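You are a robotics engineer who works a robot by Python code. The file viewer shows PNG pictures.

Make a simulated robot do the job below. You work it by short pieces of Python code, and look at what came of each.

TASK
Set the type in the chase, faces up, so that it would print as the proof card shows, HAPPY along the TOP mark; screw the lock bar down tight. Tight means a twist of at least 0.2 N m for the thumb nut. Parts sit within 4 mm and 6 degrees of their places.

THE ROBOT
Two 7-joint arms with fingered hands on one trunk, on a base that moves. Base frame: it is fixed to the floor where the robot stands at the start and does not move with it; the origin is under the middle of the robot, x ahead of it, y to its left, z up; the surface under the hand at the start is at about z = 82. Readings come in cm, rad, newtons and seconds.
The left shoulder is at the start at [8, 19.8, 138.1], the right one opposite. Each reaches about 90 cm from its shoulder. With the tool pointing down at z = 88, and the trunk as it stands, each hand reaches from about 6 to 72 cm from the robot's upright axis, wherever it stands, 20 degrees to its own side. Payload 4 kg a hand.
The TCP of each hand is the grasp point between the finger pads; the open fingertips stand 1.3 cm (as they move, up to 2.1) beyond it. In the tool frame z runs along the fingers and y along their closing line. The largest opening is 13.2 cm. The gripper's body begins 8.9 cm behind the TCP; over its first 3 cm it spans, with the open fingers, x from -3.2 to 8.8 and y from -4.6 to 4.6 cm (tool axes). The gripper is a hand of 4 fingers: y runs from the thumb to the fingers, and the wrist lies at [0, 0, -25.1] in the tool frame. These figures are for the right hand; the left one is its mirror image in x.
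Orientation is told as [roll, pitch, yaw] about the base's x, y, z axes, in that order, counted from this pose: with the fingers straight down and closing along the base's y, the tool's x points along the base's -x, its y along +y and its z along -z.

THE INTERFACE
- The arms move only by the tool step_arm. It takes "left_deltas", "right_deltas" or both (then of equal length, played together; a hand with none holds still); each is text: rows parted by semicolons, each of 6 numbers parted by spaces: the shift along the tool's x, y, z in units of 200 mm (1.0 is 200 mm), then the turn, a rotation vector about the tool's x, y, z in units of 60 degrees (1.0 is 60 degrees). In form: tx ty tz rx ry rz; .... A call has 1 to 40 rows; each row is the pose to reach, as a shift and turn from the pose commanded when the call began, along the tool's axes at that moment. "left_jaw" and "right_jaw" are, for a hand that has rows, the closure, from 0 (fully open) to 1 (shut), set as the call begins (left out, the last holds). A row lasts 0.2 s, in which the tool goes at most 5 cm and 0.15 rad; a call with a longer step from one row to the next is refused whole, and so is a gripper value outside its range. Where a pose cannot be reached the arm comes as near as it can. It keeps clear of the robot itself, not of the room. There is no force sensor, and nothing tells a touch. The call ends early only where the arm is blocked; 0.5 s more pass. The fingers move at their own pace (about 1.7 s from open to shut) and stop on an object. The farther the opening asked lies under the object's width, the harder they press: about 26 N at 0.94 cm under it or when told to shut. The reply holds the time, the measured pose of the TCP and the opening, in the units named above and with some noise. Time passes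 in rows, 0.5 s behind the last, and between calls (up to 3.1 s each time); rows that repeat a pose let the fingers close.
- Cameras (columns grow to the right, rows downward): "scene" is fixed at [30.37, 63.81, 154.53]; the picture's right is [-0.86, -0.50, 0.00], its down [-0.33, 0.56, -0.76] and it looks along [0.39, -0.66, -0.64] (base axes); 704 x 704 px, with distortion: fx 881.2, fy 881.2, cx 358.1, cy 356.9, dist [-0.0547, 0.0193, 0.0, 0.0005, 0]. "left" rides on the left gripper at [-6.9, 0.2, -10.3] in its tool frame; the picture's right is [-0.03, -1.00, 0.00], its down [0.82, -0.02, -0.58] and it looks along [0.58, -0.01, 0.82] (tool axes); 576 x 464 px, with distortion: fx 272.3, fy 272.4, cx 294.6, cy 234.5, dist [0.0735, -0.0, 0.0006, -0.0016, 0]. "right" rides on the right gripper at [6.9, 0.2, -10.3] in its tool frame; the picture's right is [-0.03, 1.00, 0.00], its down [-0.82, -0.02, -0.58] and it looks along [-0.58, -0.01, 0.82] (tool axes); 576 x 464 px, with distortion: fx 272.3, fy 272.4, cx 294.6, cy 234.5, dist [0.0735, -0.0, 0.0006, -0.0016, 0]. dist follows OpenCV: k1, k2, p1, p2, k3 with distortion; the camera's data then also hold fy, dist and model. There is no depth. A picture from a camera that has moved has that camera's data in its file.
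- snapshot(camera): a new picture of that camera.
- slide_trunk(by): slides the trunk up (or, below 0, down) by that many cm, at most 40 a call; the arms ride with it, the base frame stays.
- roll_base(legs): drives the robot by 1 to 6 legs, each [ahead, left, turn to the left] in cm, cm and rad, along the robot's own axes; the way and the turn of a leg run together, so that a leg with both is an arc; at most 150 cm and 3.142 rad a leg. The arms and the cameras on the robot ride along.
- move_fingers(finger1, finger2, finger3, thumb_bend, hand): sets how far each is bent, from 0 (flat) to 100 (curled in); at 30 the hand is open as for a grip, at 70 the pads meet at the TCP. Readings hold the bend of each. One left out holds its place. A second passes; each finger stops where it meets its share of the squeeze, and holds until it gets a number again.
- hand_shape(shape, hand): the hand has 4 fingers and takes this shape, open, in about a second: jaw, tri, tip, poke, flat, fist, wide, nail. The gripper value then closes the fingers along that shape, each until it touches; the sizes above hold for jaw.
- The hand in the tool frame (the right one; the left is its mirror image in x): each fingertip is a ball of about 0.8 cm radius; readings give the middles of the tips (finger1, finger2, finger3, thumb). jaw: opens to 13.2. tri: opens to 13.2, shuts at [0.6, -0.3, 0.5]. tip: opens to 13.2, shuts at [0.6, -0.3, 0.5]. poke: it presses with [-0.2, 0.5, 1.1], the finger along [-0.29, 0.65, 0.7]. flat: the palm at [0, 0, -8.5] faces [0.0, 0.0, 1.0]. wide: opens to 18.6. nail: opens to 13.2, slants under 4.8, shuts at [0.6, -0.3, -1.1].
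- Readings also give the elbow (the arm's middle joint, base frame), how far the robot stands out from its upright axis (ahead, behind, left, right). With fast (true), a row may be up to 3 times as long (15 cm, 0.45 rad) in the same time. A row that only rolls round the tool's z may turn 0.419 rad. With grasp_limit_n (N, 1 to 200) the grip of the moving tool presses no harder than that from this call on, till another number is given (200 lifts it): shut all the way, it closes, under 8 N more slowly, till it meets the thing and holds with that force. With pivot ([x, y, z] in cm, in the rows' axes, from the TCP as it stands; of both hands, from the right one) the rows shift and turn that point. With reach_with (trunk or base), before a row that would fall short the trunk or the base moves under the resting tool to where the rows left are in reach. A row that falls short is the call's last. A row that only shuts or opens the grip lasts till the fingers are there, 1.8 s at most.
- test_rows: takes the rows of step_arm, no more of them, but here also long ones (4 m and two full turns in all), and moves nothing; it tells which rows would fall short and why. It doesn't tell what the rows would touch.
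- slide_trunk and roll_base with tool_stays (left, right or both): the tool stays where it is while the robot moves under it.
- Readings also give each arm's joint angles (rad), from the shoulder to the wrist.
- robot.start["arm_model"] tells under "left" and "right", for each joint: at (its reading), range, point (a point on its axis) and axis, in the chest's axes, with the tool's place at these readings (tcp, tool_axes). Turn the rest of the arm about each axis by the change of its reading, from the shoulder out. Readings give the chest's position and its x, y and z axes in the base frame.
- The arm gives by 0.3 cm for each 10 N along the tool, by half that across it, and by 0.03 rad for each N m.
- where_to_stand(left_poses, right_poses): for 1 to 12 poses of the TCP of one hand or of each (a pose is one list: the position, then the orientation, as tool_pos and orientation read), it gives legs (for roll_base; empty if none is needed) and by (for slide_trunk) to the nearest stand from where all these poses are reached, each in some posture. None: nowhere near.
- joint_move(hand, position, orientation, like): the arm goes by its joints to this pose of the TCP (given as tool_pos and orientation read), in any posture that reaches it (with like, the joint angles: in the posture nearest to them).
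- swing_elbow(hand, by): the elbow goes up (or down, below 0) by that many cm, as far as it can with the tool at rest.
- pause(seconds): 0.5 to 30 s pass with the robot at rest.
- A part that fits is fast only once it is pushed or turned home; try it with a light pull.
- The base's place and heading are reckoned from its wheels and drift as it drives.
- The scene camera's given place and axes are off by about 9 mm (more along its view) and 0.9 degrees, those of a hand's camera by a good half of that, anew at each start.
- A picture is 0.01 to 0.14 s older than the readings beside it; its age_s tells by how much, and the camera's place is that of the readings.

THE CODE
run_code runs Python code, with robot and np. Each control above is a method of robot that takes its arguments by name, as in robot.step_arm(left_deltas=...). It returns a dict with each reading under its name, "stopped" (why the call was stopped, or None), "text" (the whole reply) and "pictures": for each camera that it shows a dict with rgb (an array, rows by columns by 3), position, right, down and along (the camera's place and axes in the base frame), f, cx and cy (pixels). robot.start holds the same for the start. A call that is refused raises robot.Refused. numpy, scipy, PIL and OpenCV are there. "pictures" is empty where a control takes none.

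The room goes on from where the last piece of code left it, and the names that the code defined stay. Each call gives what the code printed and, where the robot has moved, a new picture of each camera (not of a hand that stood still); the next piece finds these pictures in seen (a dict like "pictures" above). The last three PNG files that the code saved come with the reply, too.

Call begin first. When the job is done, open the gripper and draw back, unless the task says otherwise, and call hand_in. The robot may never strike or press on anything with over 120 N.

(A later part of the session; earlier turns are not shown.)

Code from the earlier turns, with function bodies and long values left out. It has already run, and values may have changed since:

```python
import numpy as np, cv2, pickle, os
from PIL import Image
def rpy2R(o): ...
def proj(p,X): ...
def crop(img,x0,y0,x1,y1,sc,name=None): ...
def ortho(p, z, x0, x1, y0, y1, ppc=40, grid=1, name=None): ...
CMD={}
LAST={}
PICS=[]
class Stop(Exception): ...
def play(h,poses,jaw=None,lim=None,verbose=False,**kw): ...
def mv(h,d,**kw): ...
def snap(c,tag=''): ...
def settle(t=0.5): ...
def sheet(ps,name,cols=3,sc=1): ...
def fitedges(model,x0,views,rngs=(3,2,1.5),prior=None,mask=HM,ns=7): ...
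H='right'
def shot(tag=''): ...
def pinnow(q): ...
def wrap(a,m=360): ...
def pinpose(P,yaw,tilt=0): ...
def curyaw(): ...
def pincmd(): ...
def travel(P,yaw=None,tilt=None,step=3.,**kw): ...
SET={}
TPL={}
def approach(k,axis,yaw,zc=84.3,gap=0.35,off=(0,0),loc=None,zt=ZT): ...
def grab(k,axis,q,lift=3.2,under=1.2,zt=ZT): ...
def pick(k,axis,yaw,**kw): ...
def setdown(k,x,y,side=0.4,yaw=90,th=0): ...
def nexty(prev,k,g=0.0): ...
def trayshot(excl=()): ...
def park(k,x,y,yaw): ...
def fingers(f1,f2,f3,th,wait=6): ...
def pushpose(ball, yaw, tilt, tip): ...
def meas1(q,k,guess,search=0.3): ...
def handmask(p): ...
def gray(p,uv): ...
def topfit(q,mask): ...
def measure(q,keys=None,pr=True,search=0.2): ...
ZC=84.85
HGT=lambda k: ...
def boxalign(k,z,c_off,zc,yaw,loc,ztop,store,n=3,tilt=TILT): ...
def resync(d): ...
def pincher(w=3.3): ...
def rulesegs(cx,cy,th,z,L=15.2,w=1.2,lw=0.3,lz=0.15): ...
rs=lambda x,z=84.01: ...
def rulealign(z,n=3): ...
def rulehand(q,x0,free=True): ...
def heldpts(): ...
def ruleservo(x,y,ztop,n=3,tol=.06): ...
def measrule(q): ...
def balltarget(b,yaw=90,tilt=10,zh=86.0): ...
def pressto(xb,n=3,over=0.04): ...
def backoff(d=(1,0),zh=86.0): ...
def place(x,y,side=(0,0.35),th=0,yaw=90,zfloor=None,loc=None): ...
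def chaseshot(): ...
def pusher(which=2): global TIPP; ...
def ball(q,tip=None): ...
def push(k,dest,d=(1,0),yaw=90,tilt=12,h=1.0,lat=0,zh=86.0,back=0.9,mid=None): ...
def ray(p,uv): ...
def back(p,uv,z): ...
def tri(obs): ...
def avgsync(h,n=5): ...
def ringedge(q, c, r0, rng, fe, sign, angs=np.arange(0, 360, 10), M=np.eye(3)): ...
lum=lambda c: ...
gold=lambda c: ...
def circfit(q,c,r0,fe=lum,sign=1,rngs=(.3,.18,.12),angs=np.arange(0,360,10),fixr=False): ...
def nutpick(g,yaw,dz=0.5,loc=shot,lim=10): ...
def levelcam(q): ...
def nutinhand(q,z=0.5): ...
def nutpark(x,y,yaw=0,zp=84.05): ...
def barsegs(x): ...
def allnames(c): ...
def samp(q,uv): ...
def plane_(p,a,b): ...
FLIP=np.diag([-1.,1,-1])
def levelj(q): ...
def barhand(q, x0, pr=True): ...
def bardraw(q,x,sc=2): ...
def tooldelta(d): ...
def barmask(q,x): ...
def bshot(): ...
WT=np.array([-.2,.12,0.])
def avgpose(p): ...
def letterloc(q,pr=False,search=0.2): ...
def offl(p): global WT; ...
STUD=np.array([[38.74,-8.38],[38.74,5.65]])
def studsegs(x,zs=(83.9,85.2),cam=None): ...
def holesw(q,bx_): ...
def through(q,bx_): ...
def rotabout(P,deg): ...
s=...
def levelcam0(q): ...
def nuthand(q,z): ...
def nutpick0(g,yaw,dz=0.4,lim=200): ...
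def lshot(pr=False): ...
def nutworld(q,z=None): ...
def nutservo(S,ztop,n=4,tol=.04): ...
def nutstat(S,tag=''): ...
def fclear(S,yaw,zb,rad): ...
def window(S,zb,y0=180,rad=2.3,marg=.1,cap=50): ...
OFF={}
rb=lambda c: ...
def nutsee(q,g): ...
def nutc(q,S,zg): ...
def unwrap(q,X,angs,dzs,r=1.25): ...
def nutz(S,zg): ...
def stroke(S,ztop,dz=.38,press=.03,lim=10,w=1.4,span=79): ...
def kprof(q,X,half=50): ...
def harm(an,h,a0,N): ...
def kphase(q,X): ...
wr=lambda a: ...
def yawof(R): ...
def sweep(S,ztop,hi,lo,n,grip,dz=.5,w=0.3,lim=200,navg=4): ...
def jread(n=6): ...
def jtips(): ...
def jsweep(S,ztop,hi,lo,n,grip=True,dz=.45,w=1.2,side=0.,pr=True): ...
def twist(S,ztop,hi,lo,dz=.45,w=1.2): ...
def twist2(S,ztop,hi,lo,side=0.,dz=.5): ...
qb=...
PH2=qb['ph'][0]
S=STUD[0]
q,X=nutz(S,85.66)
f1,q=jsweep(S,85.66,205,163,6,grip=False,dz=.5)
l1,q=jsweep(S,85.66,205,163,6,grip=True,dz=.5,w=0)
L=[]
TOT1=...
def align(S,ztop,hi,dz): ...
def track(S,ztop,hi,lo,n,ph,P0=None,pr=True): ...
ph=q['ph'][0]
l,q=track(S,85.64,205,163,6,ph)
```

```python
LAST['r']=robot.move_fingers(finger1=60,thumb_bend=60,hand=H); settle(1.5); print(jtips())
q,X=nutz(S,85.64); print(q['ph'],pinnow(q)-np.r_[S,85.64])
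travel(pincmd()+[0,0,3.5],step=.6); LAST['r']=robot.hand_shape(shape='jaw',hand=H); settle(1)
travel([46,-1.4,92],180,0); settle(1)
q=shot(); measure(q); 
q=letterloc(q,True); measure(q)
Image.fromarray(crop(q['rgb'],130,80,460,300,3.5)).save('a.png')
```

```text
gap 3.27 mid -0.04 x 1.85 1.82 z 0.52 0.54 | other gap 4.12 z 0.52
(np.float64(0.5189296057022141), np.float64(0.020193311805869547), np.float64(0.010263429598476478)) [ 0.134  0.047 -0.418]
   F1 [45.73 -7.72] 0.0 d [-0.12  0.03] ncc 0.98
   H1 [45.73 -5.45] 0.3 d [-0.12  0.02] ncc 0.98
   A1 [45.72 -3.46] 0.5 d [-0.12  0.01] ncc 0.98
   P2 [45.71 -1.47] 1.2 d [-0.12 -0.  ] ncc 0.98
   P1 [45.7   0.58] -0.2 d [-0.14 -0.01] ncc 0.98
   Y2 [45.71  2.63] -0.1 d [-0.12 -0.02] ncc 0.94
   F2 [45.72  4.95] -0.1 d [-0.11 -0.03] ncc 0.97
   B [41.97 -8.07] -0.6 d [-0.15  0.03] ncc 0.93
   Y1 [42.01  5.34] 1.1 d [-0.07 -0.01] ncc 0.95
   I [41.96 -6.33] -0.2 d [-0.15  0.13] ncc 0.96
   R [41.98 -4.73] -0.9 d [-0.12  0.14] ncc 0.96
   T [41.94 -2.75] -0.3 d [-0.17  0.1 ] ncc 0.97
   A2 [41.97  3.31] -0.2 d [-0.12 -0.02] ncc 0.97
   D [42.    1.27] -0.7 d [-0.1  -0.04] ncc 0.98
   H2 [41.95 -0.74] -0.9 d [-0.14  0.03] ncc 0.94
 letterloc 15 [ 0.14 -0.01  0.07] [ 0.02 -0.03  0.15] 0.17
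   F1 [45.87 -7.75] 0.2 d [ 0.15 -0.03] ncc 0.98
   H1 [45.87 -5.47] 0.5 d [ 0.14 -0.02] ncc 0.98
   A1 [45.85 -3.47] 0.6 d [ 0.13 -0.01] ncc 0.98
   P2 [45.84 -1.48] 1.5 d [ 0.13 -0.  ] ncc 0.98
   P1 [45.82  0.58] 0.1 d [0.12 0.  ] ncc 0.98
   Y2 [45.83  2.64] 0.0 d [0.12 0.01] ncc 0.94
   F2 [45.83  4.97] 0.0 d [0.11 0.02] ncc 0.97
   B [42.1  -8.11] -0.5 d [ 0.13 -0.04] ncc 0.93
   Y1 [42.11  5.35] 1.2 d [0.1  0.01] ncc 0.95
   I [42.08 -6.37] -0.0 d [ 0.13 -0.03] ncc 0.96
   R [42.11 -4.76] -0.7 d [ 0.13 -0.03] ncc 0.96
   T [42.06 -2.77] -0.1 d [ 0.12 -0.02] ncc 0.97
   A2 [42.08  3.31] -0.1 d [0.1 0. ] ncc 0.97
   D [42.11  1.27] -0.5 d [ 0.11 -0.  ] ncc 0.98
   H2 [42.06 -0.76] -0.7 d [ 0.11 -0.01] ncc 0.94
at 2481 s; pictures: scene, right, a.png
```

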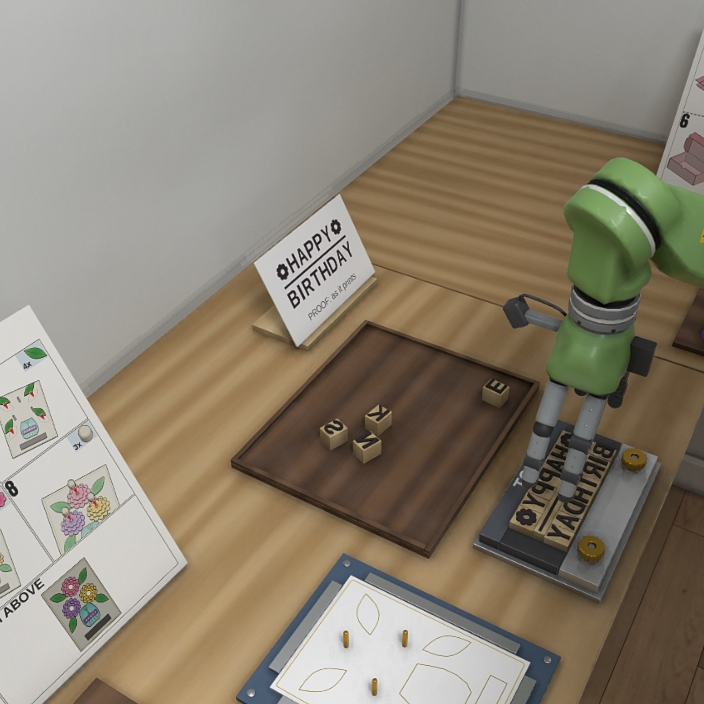

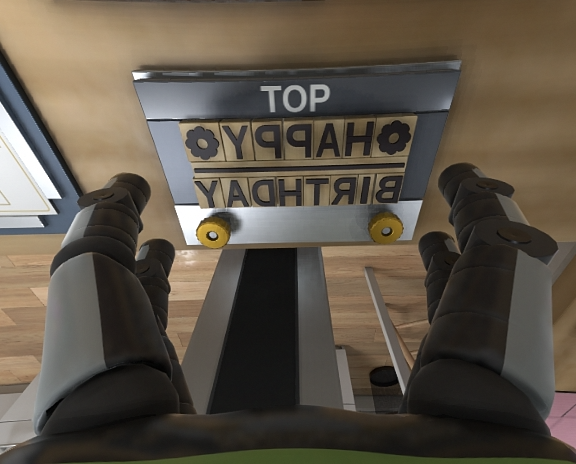

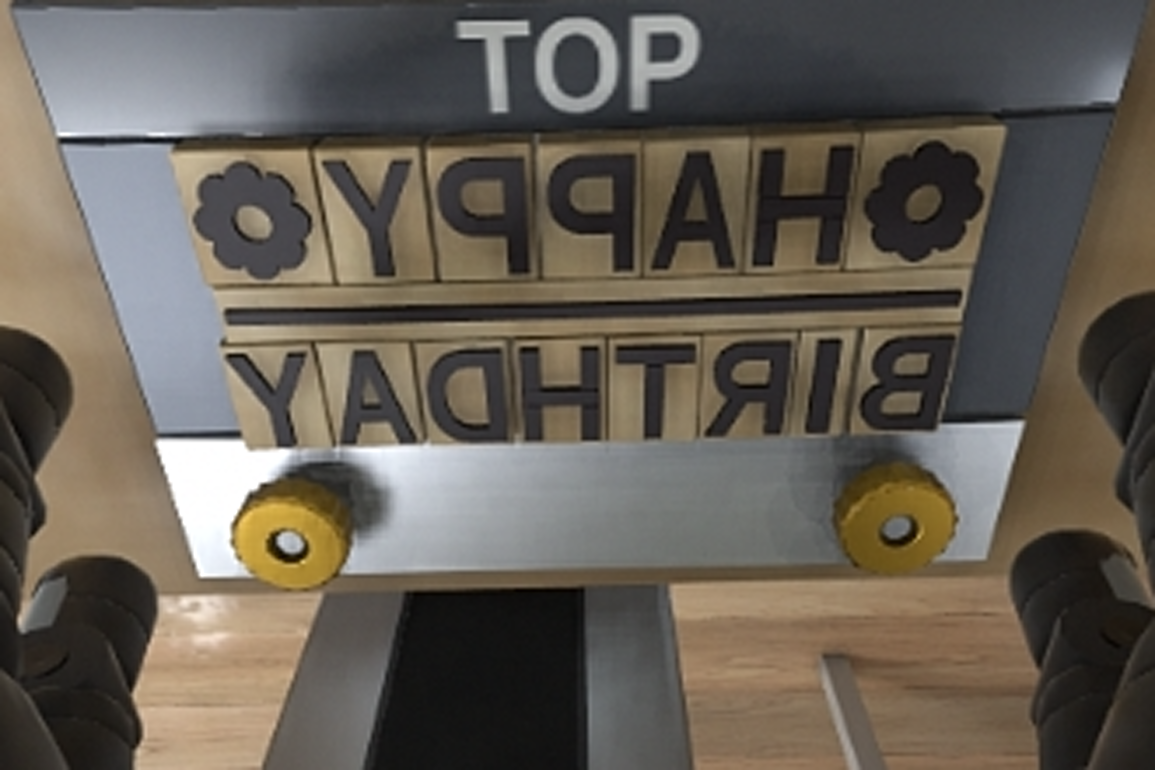

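```python
REFALL={k:SET[k].copy() for k in SET if k in TPL}
def wedge(S,ztop,hi,lo,off=.7,dz=.5,n=5,pr=True):
    mv(H,[0,0,0],jaw=1-3.1/13.2,hold=3,lim=200); settle(.5)
    q=align(S,ztop,hi,dz); ph=q['ph'][0]; P0=pincmd(); ax=lambda y:np.array([np.cos(np.radians(y)),np.sin(np.radians(y)),0])
    travel(P0+off*ax(hi),step=.2); mv(H,[0,0,0],jaw=1,hold=4); settle(.5); print(' start',round(ph,1),'closed',jtips()[:44])
    mid=hi-8
    play(H,[pinpose(P0+off*(1-t)*ax(hi+(mid-hi)*t),hi+(mid-hi)*t,0) for t in np.linspace(0,1,8)[1:]])
    l,q=track(S,ztop,mid,lo,n,ph,P0,pr)
    mv(H,[0,0,0],jaw=1-3.1/13.2,hold=3); settle(1); q2,X=nutz(S,ztop); print(' end',round(q2['ph'][0],1))
    return l,q
S=STUD[1]; OFF['o']=np.array([0.,.08,.25])
mv(H,[0,0,0],jaw=1-3.1/13.2,hold=3,lim=200); travel([*S,90],180,0); travel(np.r_[S,86.8]-OFF['o'],step=1); settle(1)
q,X=nutz(S,85.68); print(q['ph'],PH2,pinnow(q)-pincmd(),jtips()); OFF['o']=pinnow(q)-pincmd()
l,q=wedge(S,85.68,200,157)
Image.fromarray(crop(q['rgb'],200,110,400,290,4)).save('a.png')
```

```text
(np.float64(4.439759009151889), np.float64(0.013601000477656711), np.float64(0.008167263895568232)) 5.1063964399754385 [-0.144  0.084  0.249] gap 3.09 mid 0.01 x 1.80 1.85 z 0.52 0.49 | other gap 2.98 z 0.52
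 start 5.9 closed gap 1.19 mid 0.04 x 1.84 1.78 z 0.39 0.33 | 
  yaw 192 lag 0.24 vis 0.35 | nut -1.3 (ph 4.6) pin [ 0.76  0.05 -0.47] gap 1.23 mid 0.03 x 1.84 1.76 z 0.39 0.35 | 
  yaw 185 lag 0.19 vis 0.54 | nut -0.7 (ph 5.2) pin [ 0.77  0.08 -0.47] gap 1.24 mid 0.02 x 1.84 1.60 z 0.39 0.29 | 
STOP None [-1.091 -0.131 -0.23 ] [-0.002  0.015 -0.001]
t: 2499.2
left_tool_pos: [22.64, 65.74, 109.01]
left_orientation: [-0.001, 0.003, 1.489]
left_width: 13.2
left_shape: jaw
left_bend: [30.0, 30.0, 30.0, 30.0]
left_fingertips: [[-1.86, 7.35, 0.54], [1.83, 7.42, 0.51], [1.86, -7.42, 0.45], [-1.79, -7.4, 0.51]]
left_joint angles: [1.489, -0.365, 1.679, 0.731, 1.888, 2.813, -2.824]
left_elbow: [20.8, 36.89, 123.34]
right_tool_pos: [35.91, 5.44, 85.42]
right_orientation: [0.003, -0.015, 3.106]
right_width: 1.0
right_shape: jaw
right_bend: [69.0, 71.0, 72.0, 65.0]
right_fingertips: [[1.78, 1.17, 0.31], [-1.83, 0.48, 0.51], [-1.75, -0.37, 0.48], [1.82, -1.17, 0.26]]
right_joint angles: [-0.852, -0.613, 0.658, 1.677, 2.403, 2.159, -1.433]
right_elbow: [16.37, -17.79, 109.52]
right joints allow a turn about the tool's z of: [4.538, -1.571]
trunk travel left (down, up): [-81.1, 2.9]
robot x, y, heading: [12.13, 5.82, 0.003]
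stands out: [33.6, 27.5, 69.2, 35.4]
chest position: [11.37, 6.26, 139.93]
chest axes: [[1.0, 0.0026, 0.0038], [-0.0026, 1.0, -0.0012], [-0.0038, 0.0012, 1.0]]
Traceback (most recent call last):
  File "code165", line 14, in <module>
    l,q=wedge(S,85.68,200,157)
        ~~~~~^^^^^^^^^^^^^^^^^
  File "code165", line 8, in wedge
    l,q=track(S,ztop,mid,lo,n,ph,P0,pr)
        ~~~~~^^^^^^^^^^^^^^^^^^^^^^^^^^
  File "code163", line 12, in track
    if y!=hi: travel(P0,y,0)
              ~~~~~~^^^^^^^^
  File "code28", line 14, in travel
    return play(H,[pinpose(p0+(np.array(P)-p0)*k/n,y0+(yaw-y0)*k/n,t0+(tilt-t0)*k/n) for k in range(1,n+1)],**kw)
Stop
at 2499 s; pictures: scene, right, left
```

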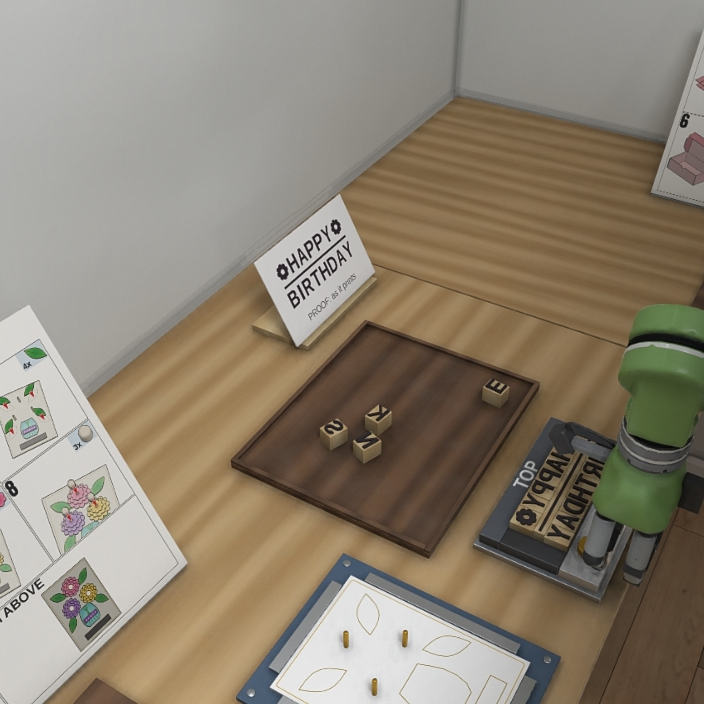

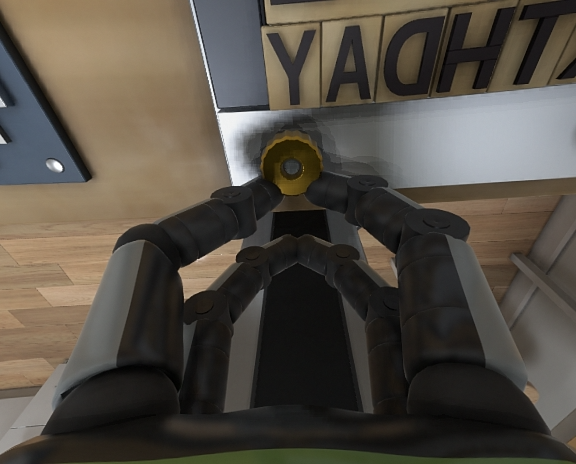

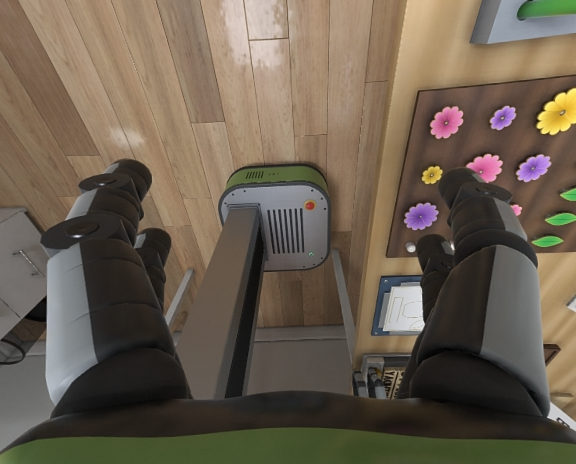

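```python
CMD[H]=(CMD[H][0]+np.array([1.091,.131,.23]),pinpose([0,0,0],178,0)[1])
mv(H,[-1.0,0,0],step=.2); settle(1); print(LAST['r']['chest position'],jtips())
mv(H,[0,0,0],jaw=1-3.2/13.2,hold=3); settle(1)
q,X=nutz(S,85.68); print(q['ph'],X,pinnow(q)-pincmd(),q['nref'])
travel(pincmd()+[0,0,3.5],step=.6); travel([46,-1.4,92],180,0); settle(2)
q=shot(); print(q['tool'][0]-CMD[H][0],LAST['r']['robot x, y, heading']); measure(q,['F1','P2','F2','B','T','Y1'])
s=snap('scene'); s0=[p for p in PICS if p['cam']=='scene'][-2]
Image.fromarray(np.hstack([crop(s0['rgb'],460,400,680,620,3),crop(s['rgb'],460,400,680,620,3)])).save('a.png')
```

```text
STOP None [-1.632 -0.562 -0.28 ] [-0.004  0.013 -0.003]
t: 2500.7
left_tool_pos: [22.97, 65.58, 109.06]
left_orientation: [0.0, 0.003, 1.488]
left_width: 13.2
left_shape: jaw
left_bend: [30.0, 30.0, 30.0, 30.0]
left_fingertips: [[-1.86, 7.35, 0.54], [1.83, 7.42, 0.51], [1.86, -7.42, 0.45], [-1.79, -7.4, 0.51]]
left_joint angles: [1.491, -0.365, 1.681, 0.731, 1.888, 2.813, -2.826]
left_elbow: [20.8, 36.89, 123.34]
right_tool_pos: [35.46, 5.14, 85.6]
right_orientation: [0.004, -0.013, 3.104]
right_width: 0.42
right_shape: jaw
right_bend: [72.0, 71.0, 71.0, 71.0]
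right_fingertips: [[1.83, 0.63, 0.25], [-1.83, 0.48, 0.51], [-1.75, -0.37, 0.48], [1.76, 0.11, -0.2]]
right_joint angles: [-0.869, -0.632, 0.654, 1.7, 2.403, 2.152, -1.407]
right_elbow: [16.2, -18.24, 109.78]
right joints allow a turn about the tool's z of: [4.363, -1.571]
trunk travel left (down, up): [-81.1, 2.9]
robot x, y, heading: [12.16, 5.8, 0.003]
stands out: [33.2, 27.5, 69.1, 35.8]
chest position: [11.96, 6.17, 139.92]
chest axes: [[1.0, 0.0023, 0.0012], [-0.0023, 1.0, -0.0005], [-0.0012, 0.0005, 1.0]]
Traceback (most recent call last):
  File "code166", line 2, in <module>
    mv(H,[-1.0,0,0],step=.2); settle(1); print(LAST['r']['chest position'],jtips())
    ~~^^^^^^^^^^^^^^^^^^^^^^
Stop
at 2501 s; pictures: scene, right
```

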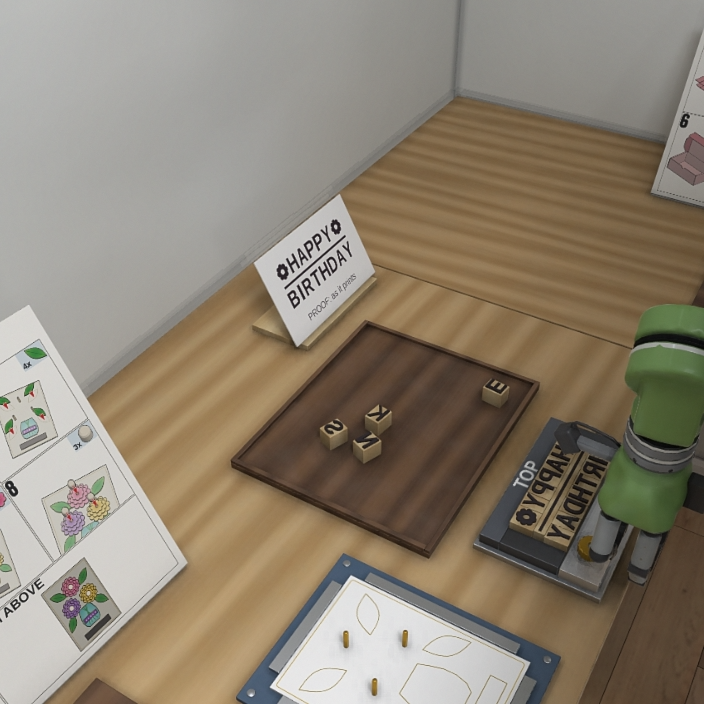

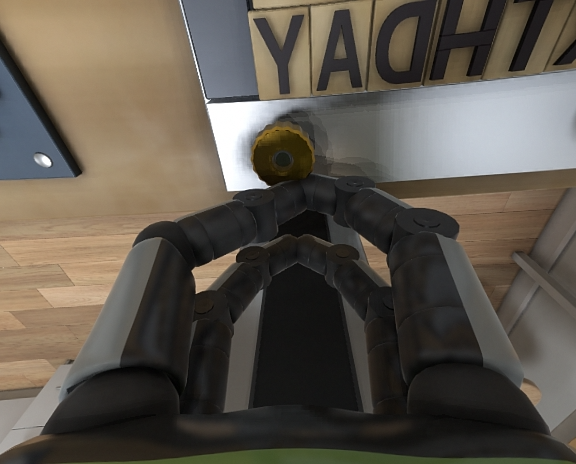

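```python
avgsync(H,2); resync(WT)
mv(H,[-.7,0,0],step=.25); settle(1); mv(H,[0,0,4],step=.8); settle(2)
avgsync(H,3); resync(WT); print(CMD[H][0],curyaw(),LAST['r']['chest position'])
mv(H,[0,0,0],jaw=0.3,hold=2)
travel([46,-1.4,92],180,0); settle(2)
q=shot(); print(q['tool'][0]-CMD[H][0],LAST['r']['robot x, y, heading']); measure(q,['F1','P2','F2','B','T','Y1'])
q=letterloc(q,True); measure(q,pr=False)
s=snap('scene'); s0=PICS[[i for i,p in enumerate(PICS) if p['cam']=='scene'][-2]]
Image.fromarray(crop(q['rgb'],130,80,460,300,3.5)).save('a.png')
```

```text
[35.173  5.72  89.747] 178.0174712843577 [11.93, 6.12, 139.77]
[ 0.223 -0.172 -0.159] [12.15, 5.82, 0.003]
   F1 [45.89 -7.74] 0.2 d [0.02 0.01] ncc 0.98
   P2 [45.87 -1.51] 1.3 d [ 0.03 -0.03] ncc 0.97
   F2 [45.88  4.9 ] -0.3 d [ 0.05 -0.07] ncc 0.96
   B [42.14 -8.1 ] -1.7 d [0.04 0.01] ncc 0.94
   T [42.11 -2.78] -0.3 d [ 0.05 -0.01] ncc 0.97
   Y1 [42.18  5.29] 1.4 d [ 0.07 -0.06] ncc 0.96
 letterloc 15 [-0.    0.02  0.11] [ 0.02 -0.01  0.11] 0.04
at 2514 s; pictures: scene, right, a.png
```

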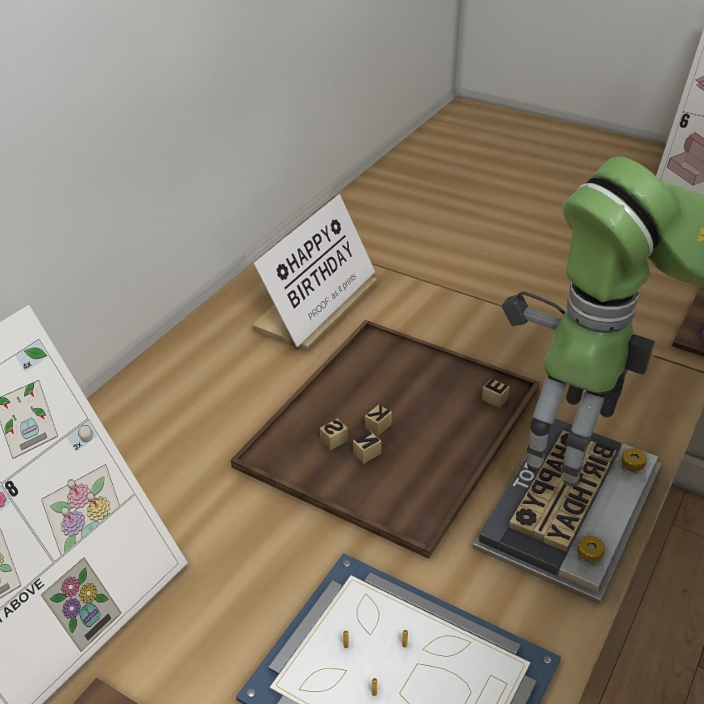

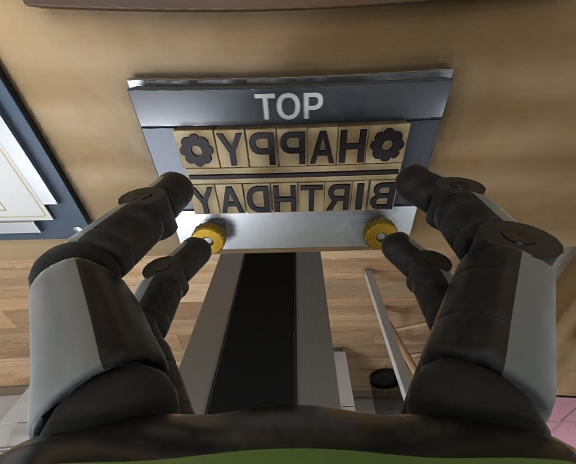

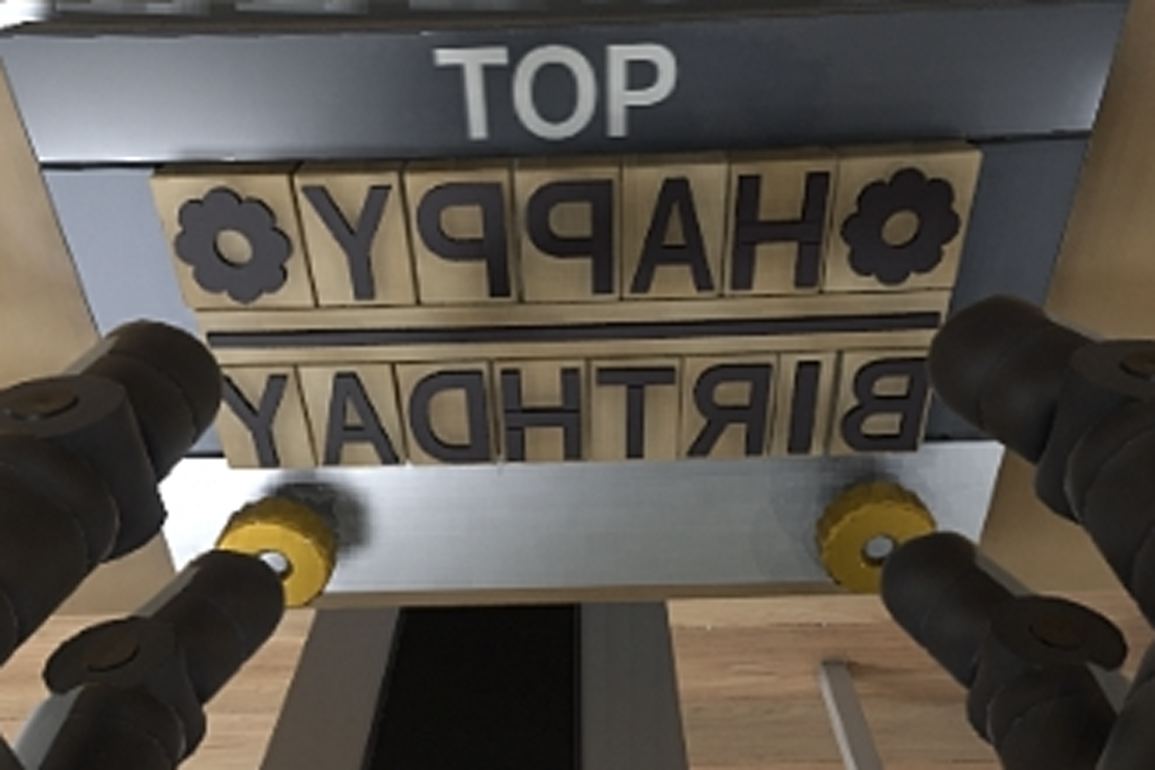

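```python
resync(q['tool'][0]-CMD[H][0])
def finish(S,ztop,hi,lo,reps=3):
    mv(H,[0,0,0],jaw=1-3.1/13.2,hold=3,lim=200); travel([*S,90],180,0); travel([*S,86.9],step=1); settle(1)
    q,X=nutz(S,ztop); OFF['o']=pinnow(q)-pincmd(); print('phase',round(q['ph'][0],1),'top',round(X[2],2),OFF['o'],jtips()[:20])
    f,q=jsweep(S,ztop,hi,lo,6,grip=False,dz=.5,pr=False); E=[];Vv=[]
    for i in range(reps):
        l,q=jsweep(S,ztop,hi,lo,6,grip=True,dz=.5,w=0,pr=False); e=l[:,1]-f[1:,1].mean(); v=l[:,2]-f[:,2]; E+=list(e[2:]); Vv+=list(v[2:])
        print(' nut',np.round(l[:,3],1),'enc',np.round(e,2),'vis',np.round(v,2))
    print('mean twist Nm: enc %.2f vis %.2f; peak(2nd highest) enc %.2f vis %.2f'%tuple(np.radians([np.mean(E),np.mean(Vv),sorted(E)[-2],sorted(Vv)[-2]])/.03))
    mv(H,[0,0,0],jaw=1-3.1/13.2,hold=3); settle(1); q,X=nutz(S,ztop); print('end phase',round(q['ph'][0],1))
    travel(pincmd()+[0,0,4],step=.6)
finish(STUD[1],85.68,200,158)
```

```text
phase 5.3 top 85.66 [-0.203  0.182  0.068] gap 3.07 mid 0.02 x 
 start phase 5.5 top 85.65
 start phase 5.6 top 85.65
 grip gap 1.68 mid 0.02 x 1.76 1.85 z 0.37 0.49 | other gap -0.68 z 0.41 1.26
 nut [ -0.   -0.5  -1.1  -1.1  -1.3  -4.7 -10. ] enc [-0.13  0.05  0.23  0.41  0.36  0.6   0.52] vis [ 0.31 -0.06  0.24  0.22  0.59  0.47  0.68]
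 start phase 16.5 top 85.65
 grip gap 1.87 mid -0.04 x 1.82 1.79 z 0.38 0.36 | other gap -0.64 z 0.44 1.39
 nut [-0.1 -0.3 -0.2 -0.9 -1.5 -1.9 -1. ] enc [-0.13 -0.29  0.12  0.23  0.36 -0.03  0.38] vis [ 0.44 -0.31  0.19  0.02  0.41  0.15  0.73]
 start phase 15.9 top 85.53
 grip gap 1.85 mid 0.15 x 1.81 1.77 z 0.35 0.38 | other gap -0.56 z 0.44 1.42
 nut [-0.3 -0.6 -0.7 -1.4 -0.5 -1.3 -1.8] enc [ 0.05  0.57  0.01  0.12 -0.16  0.26  0.32] vis [ 0.33  0.24  0.04 -0.1   0.07  0.21  0.57]
mean twist Nm: enc 0.14 vis 0.17; peak(2nd highest) enc 0.30 vis 0.39
end phase 14.9
at 2596 s; pictures: scene, right
```

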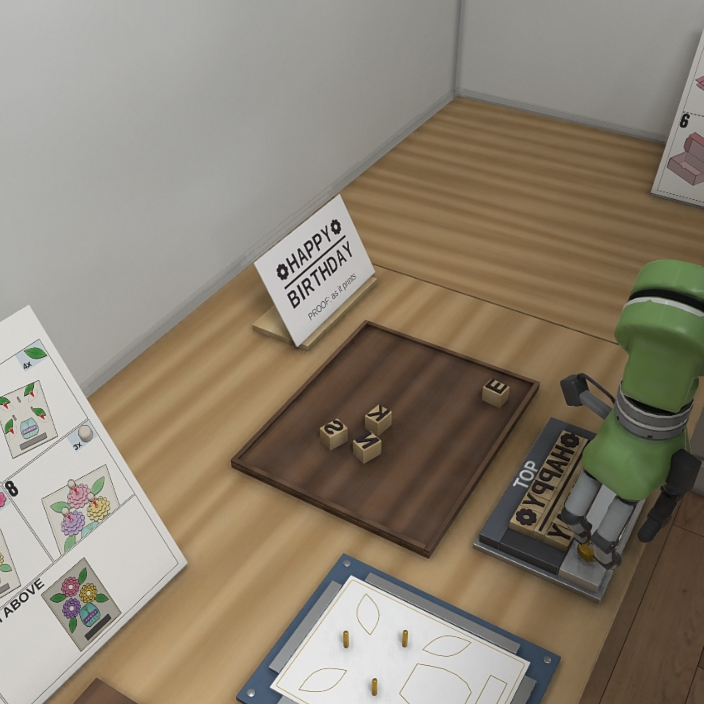

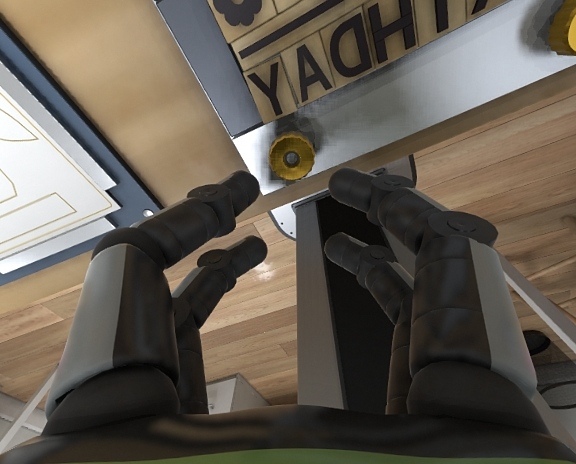

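```python
finish(STUD[0],85.64,205,160,reps=2)
finish(STUD[0],85.64,198,156,reps=2)
```

```text
phase 0.2 top 85.74 [-0.329  0.135  0.351] gap 3.18 mid 0.00 x 
 start phase 0.4 top 85.66
 start phase 0.5 top 85.67
 grip gap 1.92 mid -0.20 x 1.76 1.87 z 0.40 0.41 | other gap -0.73 z 0.53 1.86
 nut [-0.   0.  -0.  -0.7 -1.3 -1.5 -0.9] enc [ 0.58 -0.12 -0.01  0.32  0.71  0.3   0.59] vis [ 0.87 -0.22  0.19  0.36  0.63  0.26  0.42]
 start phase 19.7 top 85.66
 grip gap 1.83 mid 0.04 x 1.73 1.85 z 0.38 0.32 | other gap -0.62 z 0.34 1.38
 nut [ 0.  -0.4 -1.3 -1.9 -3.1 -3.8 -4.6] enc [0.18 0.8  0.19 0.27 0.6  0.08 0.02] vis [0.43 0.88 0.23 0.44 0.76 0.05 0.07]
mean twist Nm: enc 0.18 vis 0.20; peak(2nd highest) enc 0.35 vis 0.36
end phase 16.2
phase 16.0 top 85.68 [-0.203  0.038  0.39 ] gap 3.21 mid -0.07 x
 start phase 16.2 top 85.62
 start phase 16.4 top 85.63
 grip gap 1.74 mid -0.04 x 1.75 1.83 z 0.33 0.37 | other gap -0.64 z 0.45 1.52
 nut [ 0.  -0.2 -0.4 -1.1 -1.  -1.5 -1.5] enc [0.1  0.05 0.4  0.29 0.64 0.14 0.43] vis [ 0.3  -0.09  0.3   0.43  0.89  0.02  0.21]
 start phase 15.1 top 85.61
 grip gap 1.91 mid 0.05 x 1.76 1.81 z 0.40 0.39 | other gap -0.60 z 0.51 1.33
 nut [ 0.2  0.  -0.1 -0.6 -0.4 -0.3 -0.6] enc [0.1  0.45 0.23 0.57 0.18 0.37 0.6 ] vis [0.27 0.25 0.26 0.57 0.62 0.45 0.47]
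mean twist Nm: enc 0.22 vis 0.25; peak(2nd highest) enc 0.35 vis 0.36
end phase 14.4
at 2721 s; pictures: scene, right
```

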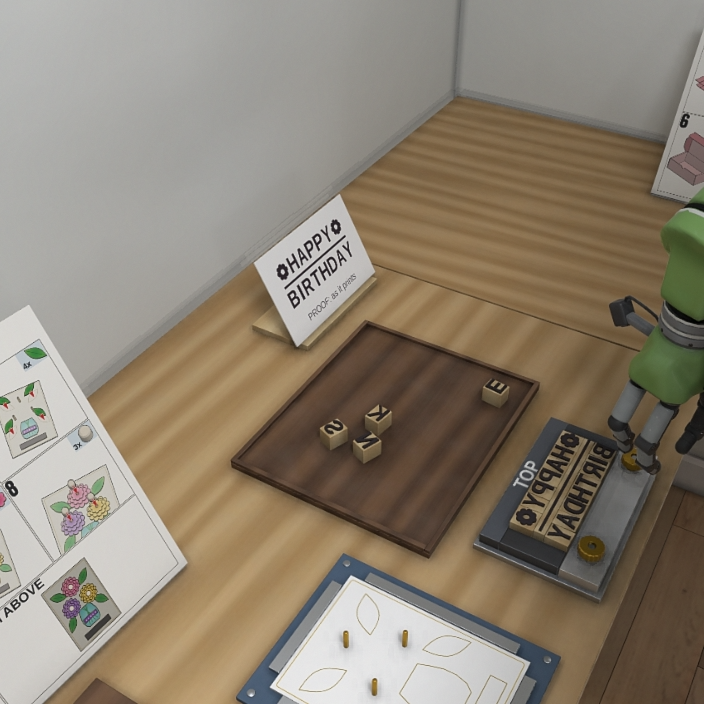

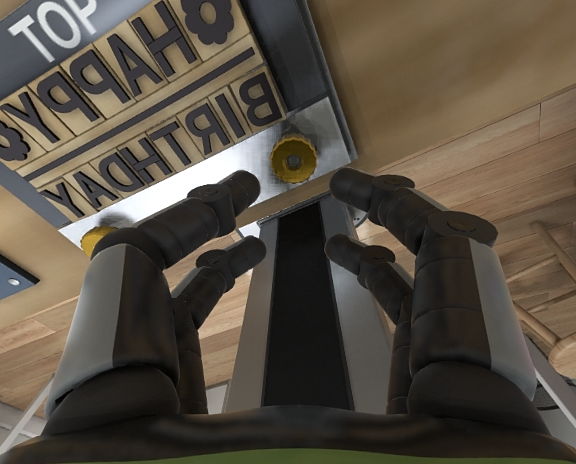

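```python
finish(STUD[1],85.67,194,152,reps=3)
mv(H,[0,0,0],jaw=0,hold=3); travel([46,-1.4,91],180,0); settle(2)
q=letterloc(shot(),True); measure(q); measrule(q)
xb2,res,n=fitedges(barsegs,[38.74,-1.37,np.pi/2,20,4,84.0,82.8],[q],rngs=(4,2.5,1.5),prior=[.3,.3,.02,.02,.02,.1,.1]); print('bar',np.round(xb2,2),np.degrees(xb2[2]),res,n)
for S_ in STUD: print('nut top',nutc(q,S_,85.65))
im=crop(q['rgb'],130,70,460,290,3.5); Image.fromarray(im).save('a.png')
s=snap('scene')
Image.fromarray(np.hstack([cv2.resize(crop(s['rgb'],245,185,385,355,4),(560,680)),cv2.resize(crop(q['rgb'],160,100,440,270,3)[:,::-1].copy(),(1120,680))])).save('b.png')
```

```text
phase 14.4 top 85.71 [-0.17   0.292  0.209] gap 3.14 mid 0.02 x 
 start phase 15.8 top 85.63
 start phase 15.9 top 85.63
 grip gap 1.82 mid -0.05 x 1.76 1.86 z 0.41 0.38 | other gap -0.64 z 0.55 1.36
 nut [-0.5 -0.7 -1.6 -0.5 -2.1 -1.8 -4. ] enc [-0.02  0.16 -0.12  0.4   0.24  0.31  0.6 ] vis [-0.05  0.43 -0.14  0.31  0.1   0.63  0.41]
 start phase 11.2 top 85.63
 grip gap 1.72 mid -0.05 x 1.79 1.79 z 0.42 0.35 | other gap -0.60 z 0.41 1.66
 nut [-0.4 -0.2 -0.6 -1.2 -0.9 -1.3 -0.7] enc [0.16 0.16 0.06 0.17 0.18 0.31 0.49] vis [ 0.09  0.3  -0.02  0.04 -0.    0.63  0.34]
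 start phase 11.0 top 85.64
 grip gap 1.84 mid 0.02 x 1.85 1.86 z 0.37 0.39 | other gap -0.76 z 0.43 1.41
 nut [-0.2 -0.8 -1.2 -1.1 -1.3 -1.2 -1.1] enc [0.33 0.68 0.35 0.17 0.13 0.59 0.72] vis [0.12 0.93 0.3  0.06 0.03 0.76 0.71]
mean twist Nm: enc 0.18 vis 0.16; peak(2nd highest) enc 0.35 vis 0.41
end phase 10.5
 letterloc 15 [ 0.15  0.02 -0.01] [0.02 0.   0.12] 0.13
   F1 [45.87 -7.77] 0.3 d [-0.   -0.02] ncc 0.98
   H1 [45.86 -5.47] 0.5 d [-0.   -0.01] ncc 0.99
   A1 [45.84 -3.48] 0.6 d [-0.02 -0.01] ncc 0.97
   P2 [45.84 -1.48] 0.3 d [0. 0.] ncc 0.97
   P1 [45.84  0.59] -0.6 d [0.01 0.01] ncc 0.97
   Y2 [45.86  2.65] -0.0 d [0.01 0.02] ncc 0.97
   F2 [45.83  4.98] -0.2 d [0.01 0.02] ncc 0.96
   B [42.06 -8.05] -3.0 d [-0.03  0.06] ncc 0.93
   Y1 [42.06  5.31] -1.2 d [-0.04 -0.04] ncc 0.95
   I [42.11 -6.36] 0.3 d [0.03 0.01] ncc 0.97
   R [42.1  -4.75] -0.5 d [ 0. -0.] ncc 0.96
   T [42.07 -2.77] -0.1 d [0.01 0.  ] ncc 0.97
   A2 [42.08  3.24] -0.8 d [ 0.01 -0.07] ncc 0.97
   D [42.11  1.24] -0.7 d [ 0.   -0.03] ncc 0.99
   H2 [42.04 -0.75] -0.5 d [-0.01  0.01] ncc 0.95
 rule [43.99 -1.45] 0.14 0.34 115
bar [38.69 -1.33  1.57 20.    4.   84.03 82.83] 89.83210379726843 0.16705296650363266 56
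nut top [38.745 -8.389 85.609]
nut top [38.733  5.638 85.628]
at 2813 s; pictures: scene, right, a.png, b.png
```

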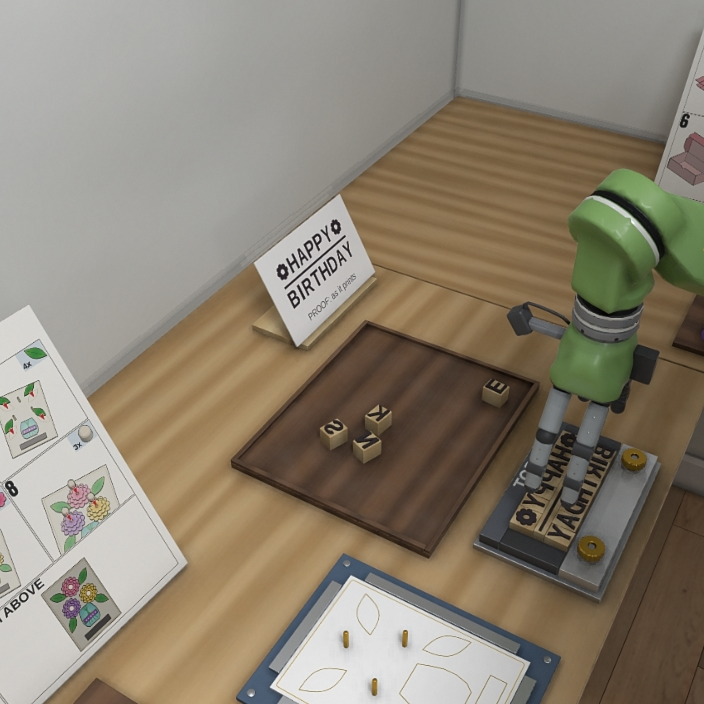

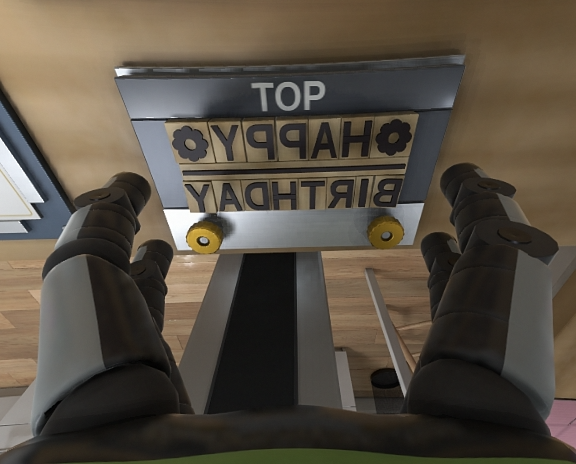

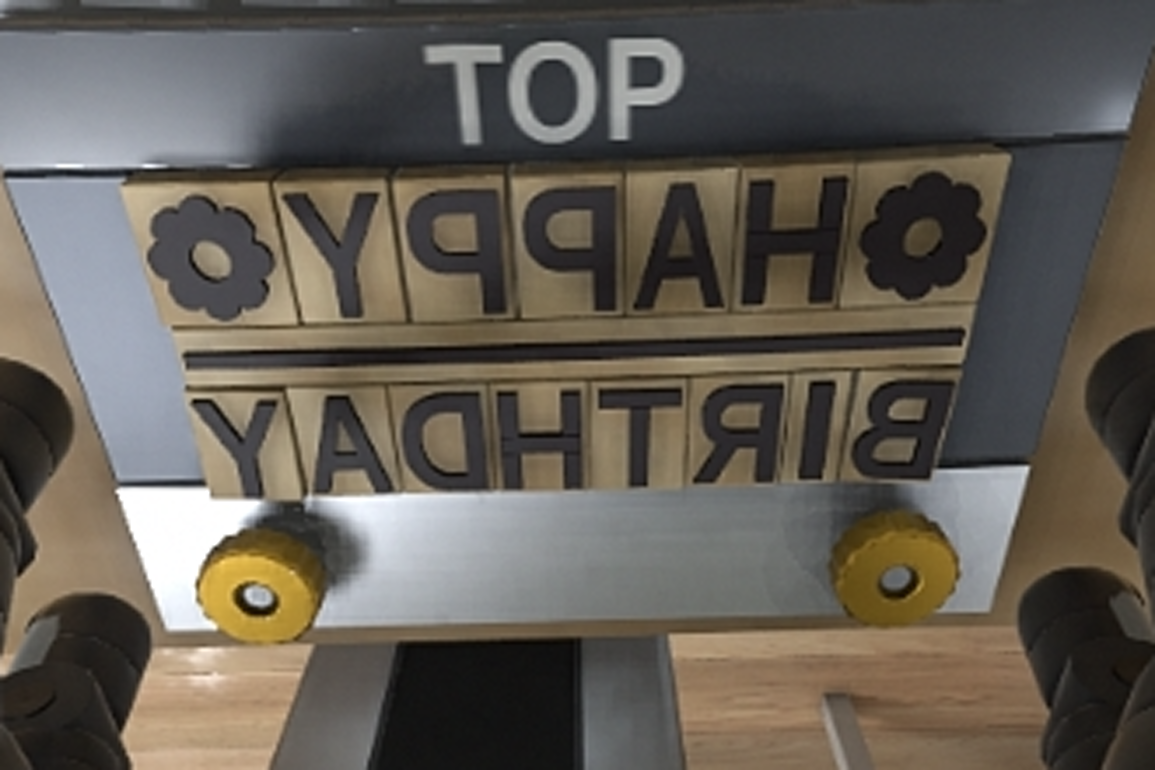

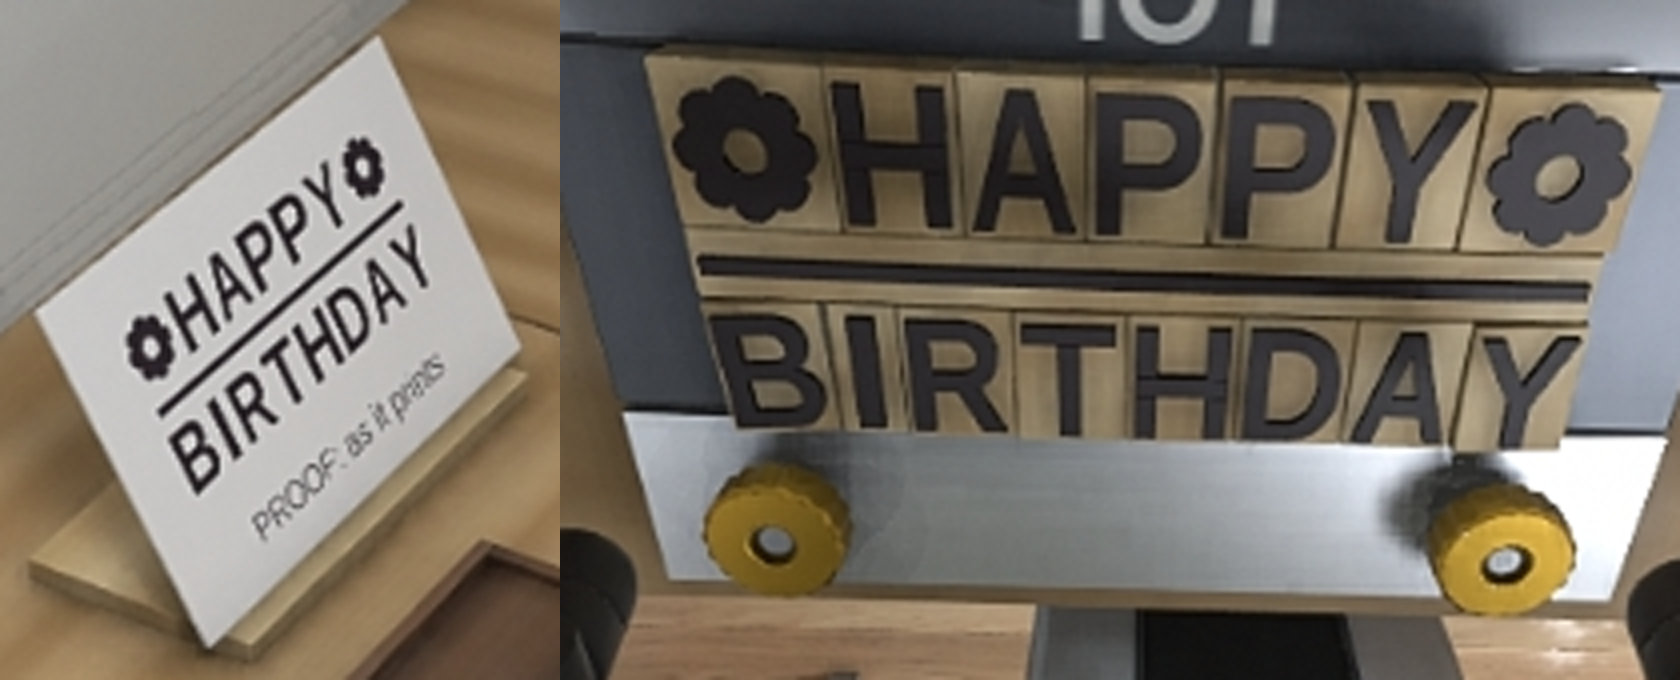

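```python
ims=[];Q=[]
for P,yaw in (([42,0,89.5],90),([42,-3,89.5],0),([42,-2.5,89.5],-75)):
    travel([*pincmd()[:2],91]); travel([P[0],P[1],91],yaw,0); travel(P); settle(1.5)
    q=letterloc(shot(),True); Q.append(q); measure(q,['B','I','A2','Y1','H2'])
    o=ortho(q,ZC+.1,36,48,-11,9,ppc=40) if False else None
    ims.append(q['rgb'])
def orth(q,z=84.95,ppc=50):
    xs=np.arange(47.6,36.2,-1/ppc); ys=np.arange(9,-11.6,-1/ppc); Y_,X_=np.meshgrid(ys,xs)
    uv=proj(q,np.c_[X_.ravel(),Y_.ravel(),np.full(X_.size,z)]).astype(np.float32).reshape(*X_.shape,2)
    return cv2.remap(q['rgb'],uv[...,0],uv[...,1],cv2.INTER_CUBIC)
sheet([orth(q) for q in Q],'a.png',cols=1)
```

```text
letterloc 13 [0.09 0.02 0.19] [-0.01  0.02  0.13] 0.2
   I [42.1  -6.36] -0.1 d [-0.01 -0.01] ncc 0.96
   A2 [42.09  3.25] -0.2 d [0.01 0.02] ncc 0.97
   Y1 [42.04  5.32] -0.6 d [-0.02  0.01] ncc 0.92
   H2 [42.07 -0.75] -0.8 d [ 0.02 -0.  ] ncc 0.95
 letterloc 15 [-0.04  0.05  0.1 ] [-0.03  0.04  0.15] 0.25
   B [42.06 -8.06] -2.7 d [-0.01 -0.  ] ncc 0.95
   I [42.11 -6.37] -0.1 d [ 0.01 -0.01] ncc 0.98
   A2 [42.07  3.26] -0.3 d [-0.01  0.01] ncc 0.95
   Y1 [42.04  5.32] -0.8 d [ 0. -0.] ncc 0.94
   H2 [42.06 -0.74] -0.3 d [-0.    0.01] ncc 0.96
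 letterloc 13 [0.08 0.11 0.06] [-0.04  0.01  0.09] 0.19
   B [42.04 -8.04] -2.4 d [-0.01  0.02] ncc 0.85
   I [42.1  -6.36] -0.1 d [-0.01  0.01] ncc 0.97
   A2 [42.09  3.24] -0.2 d [ 0.01 -0.02] ncc 0.98
   H2 [42.07 -0.75] -0.5 d [ 0.   -0.01] ncc 0.97
at 2828 s; pictures: scene, right, a.png
```

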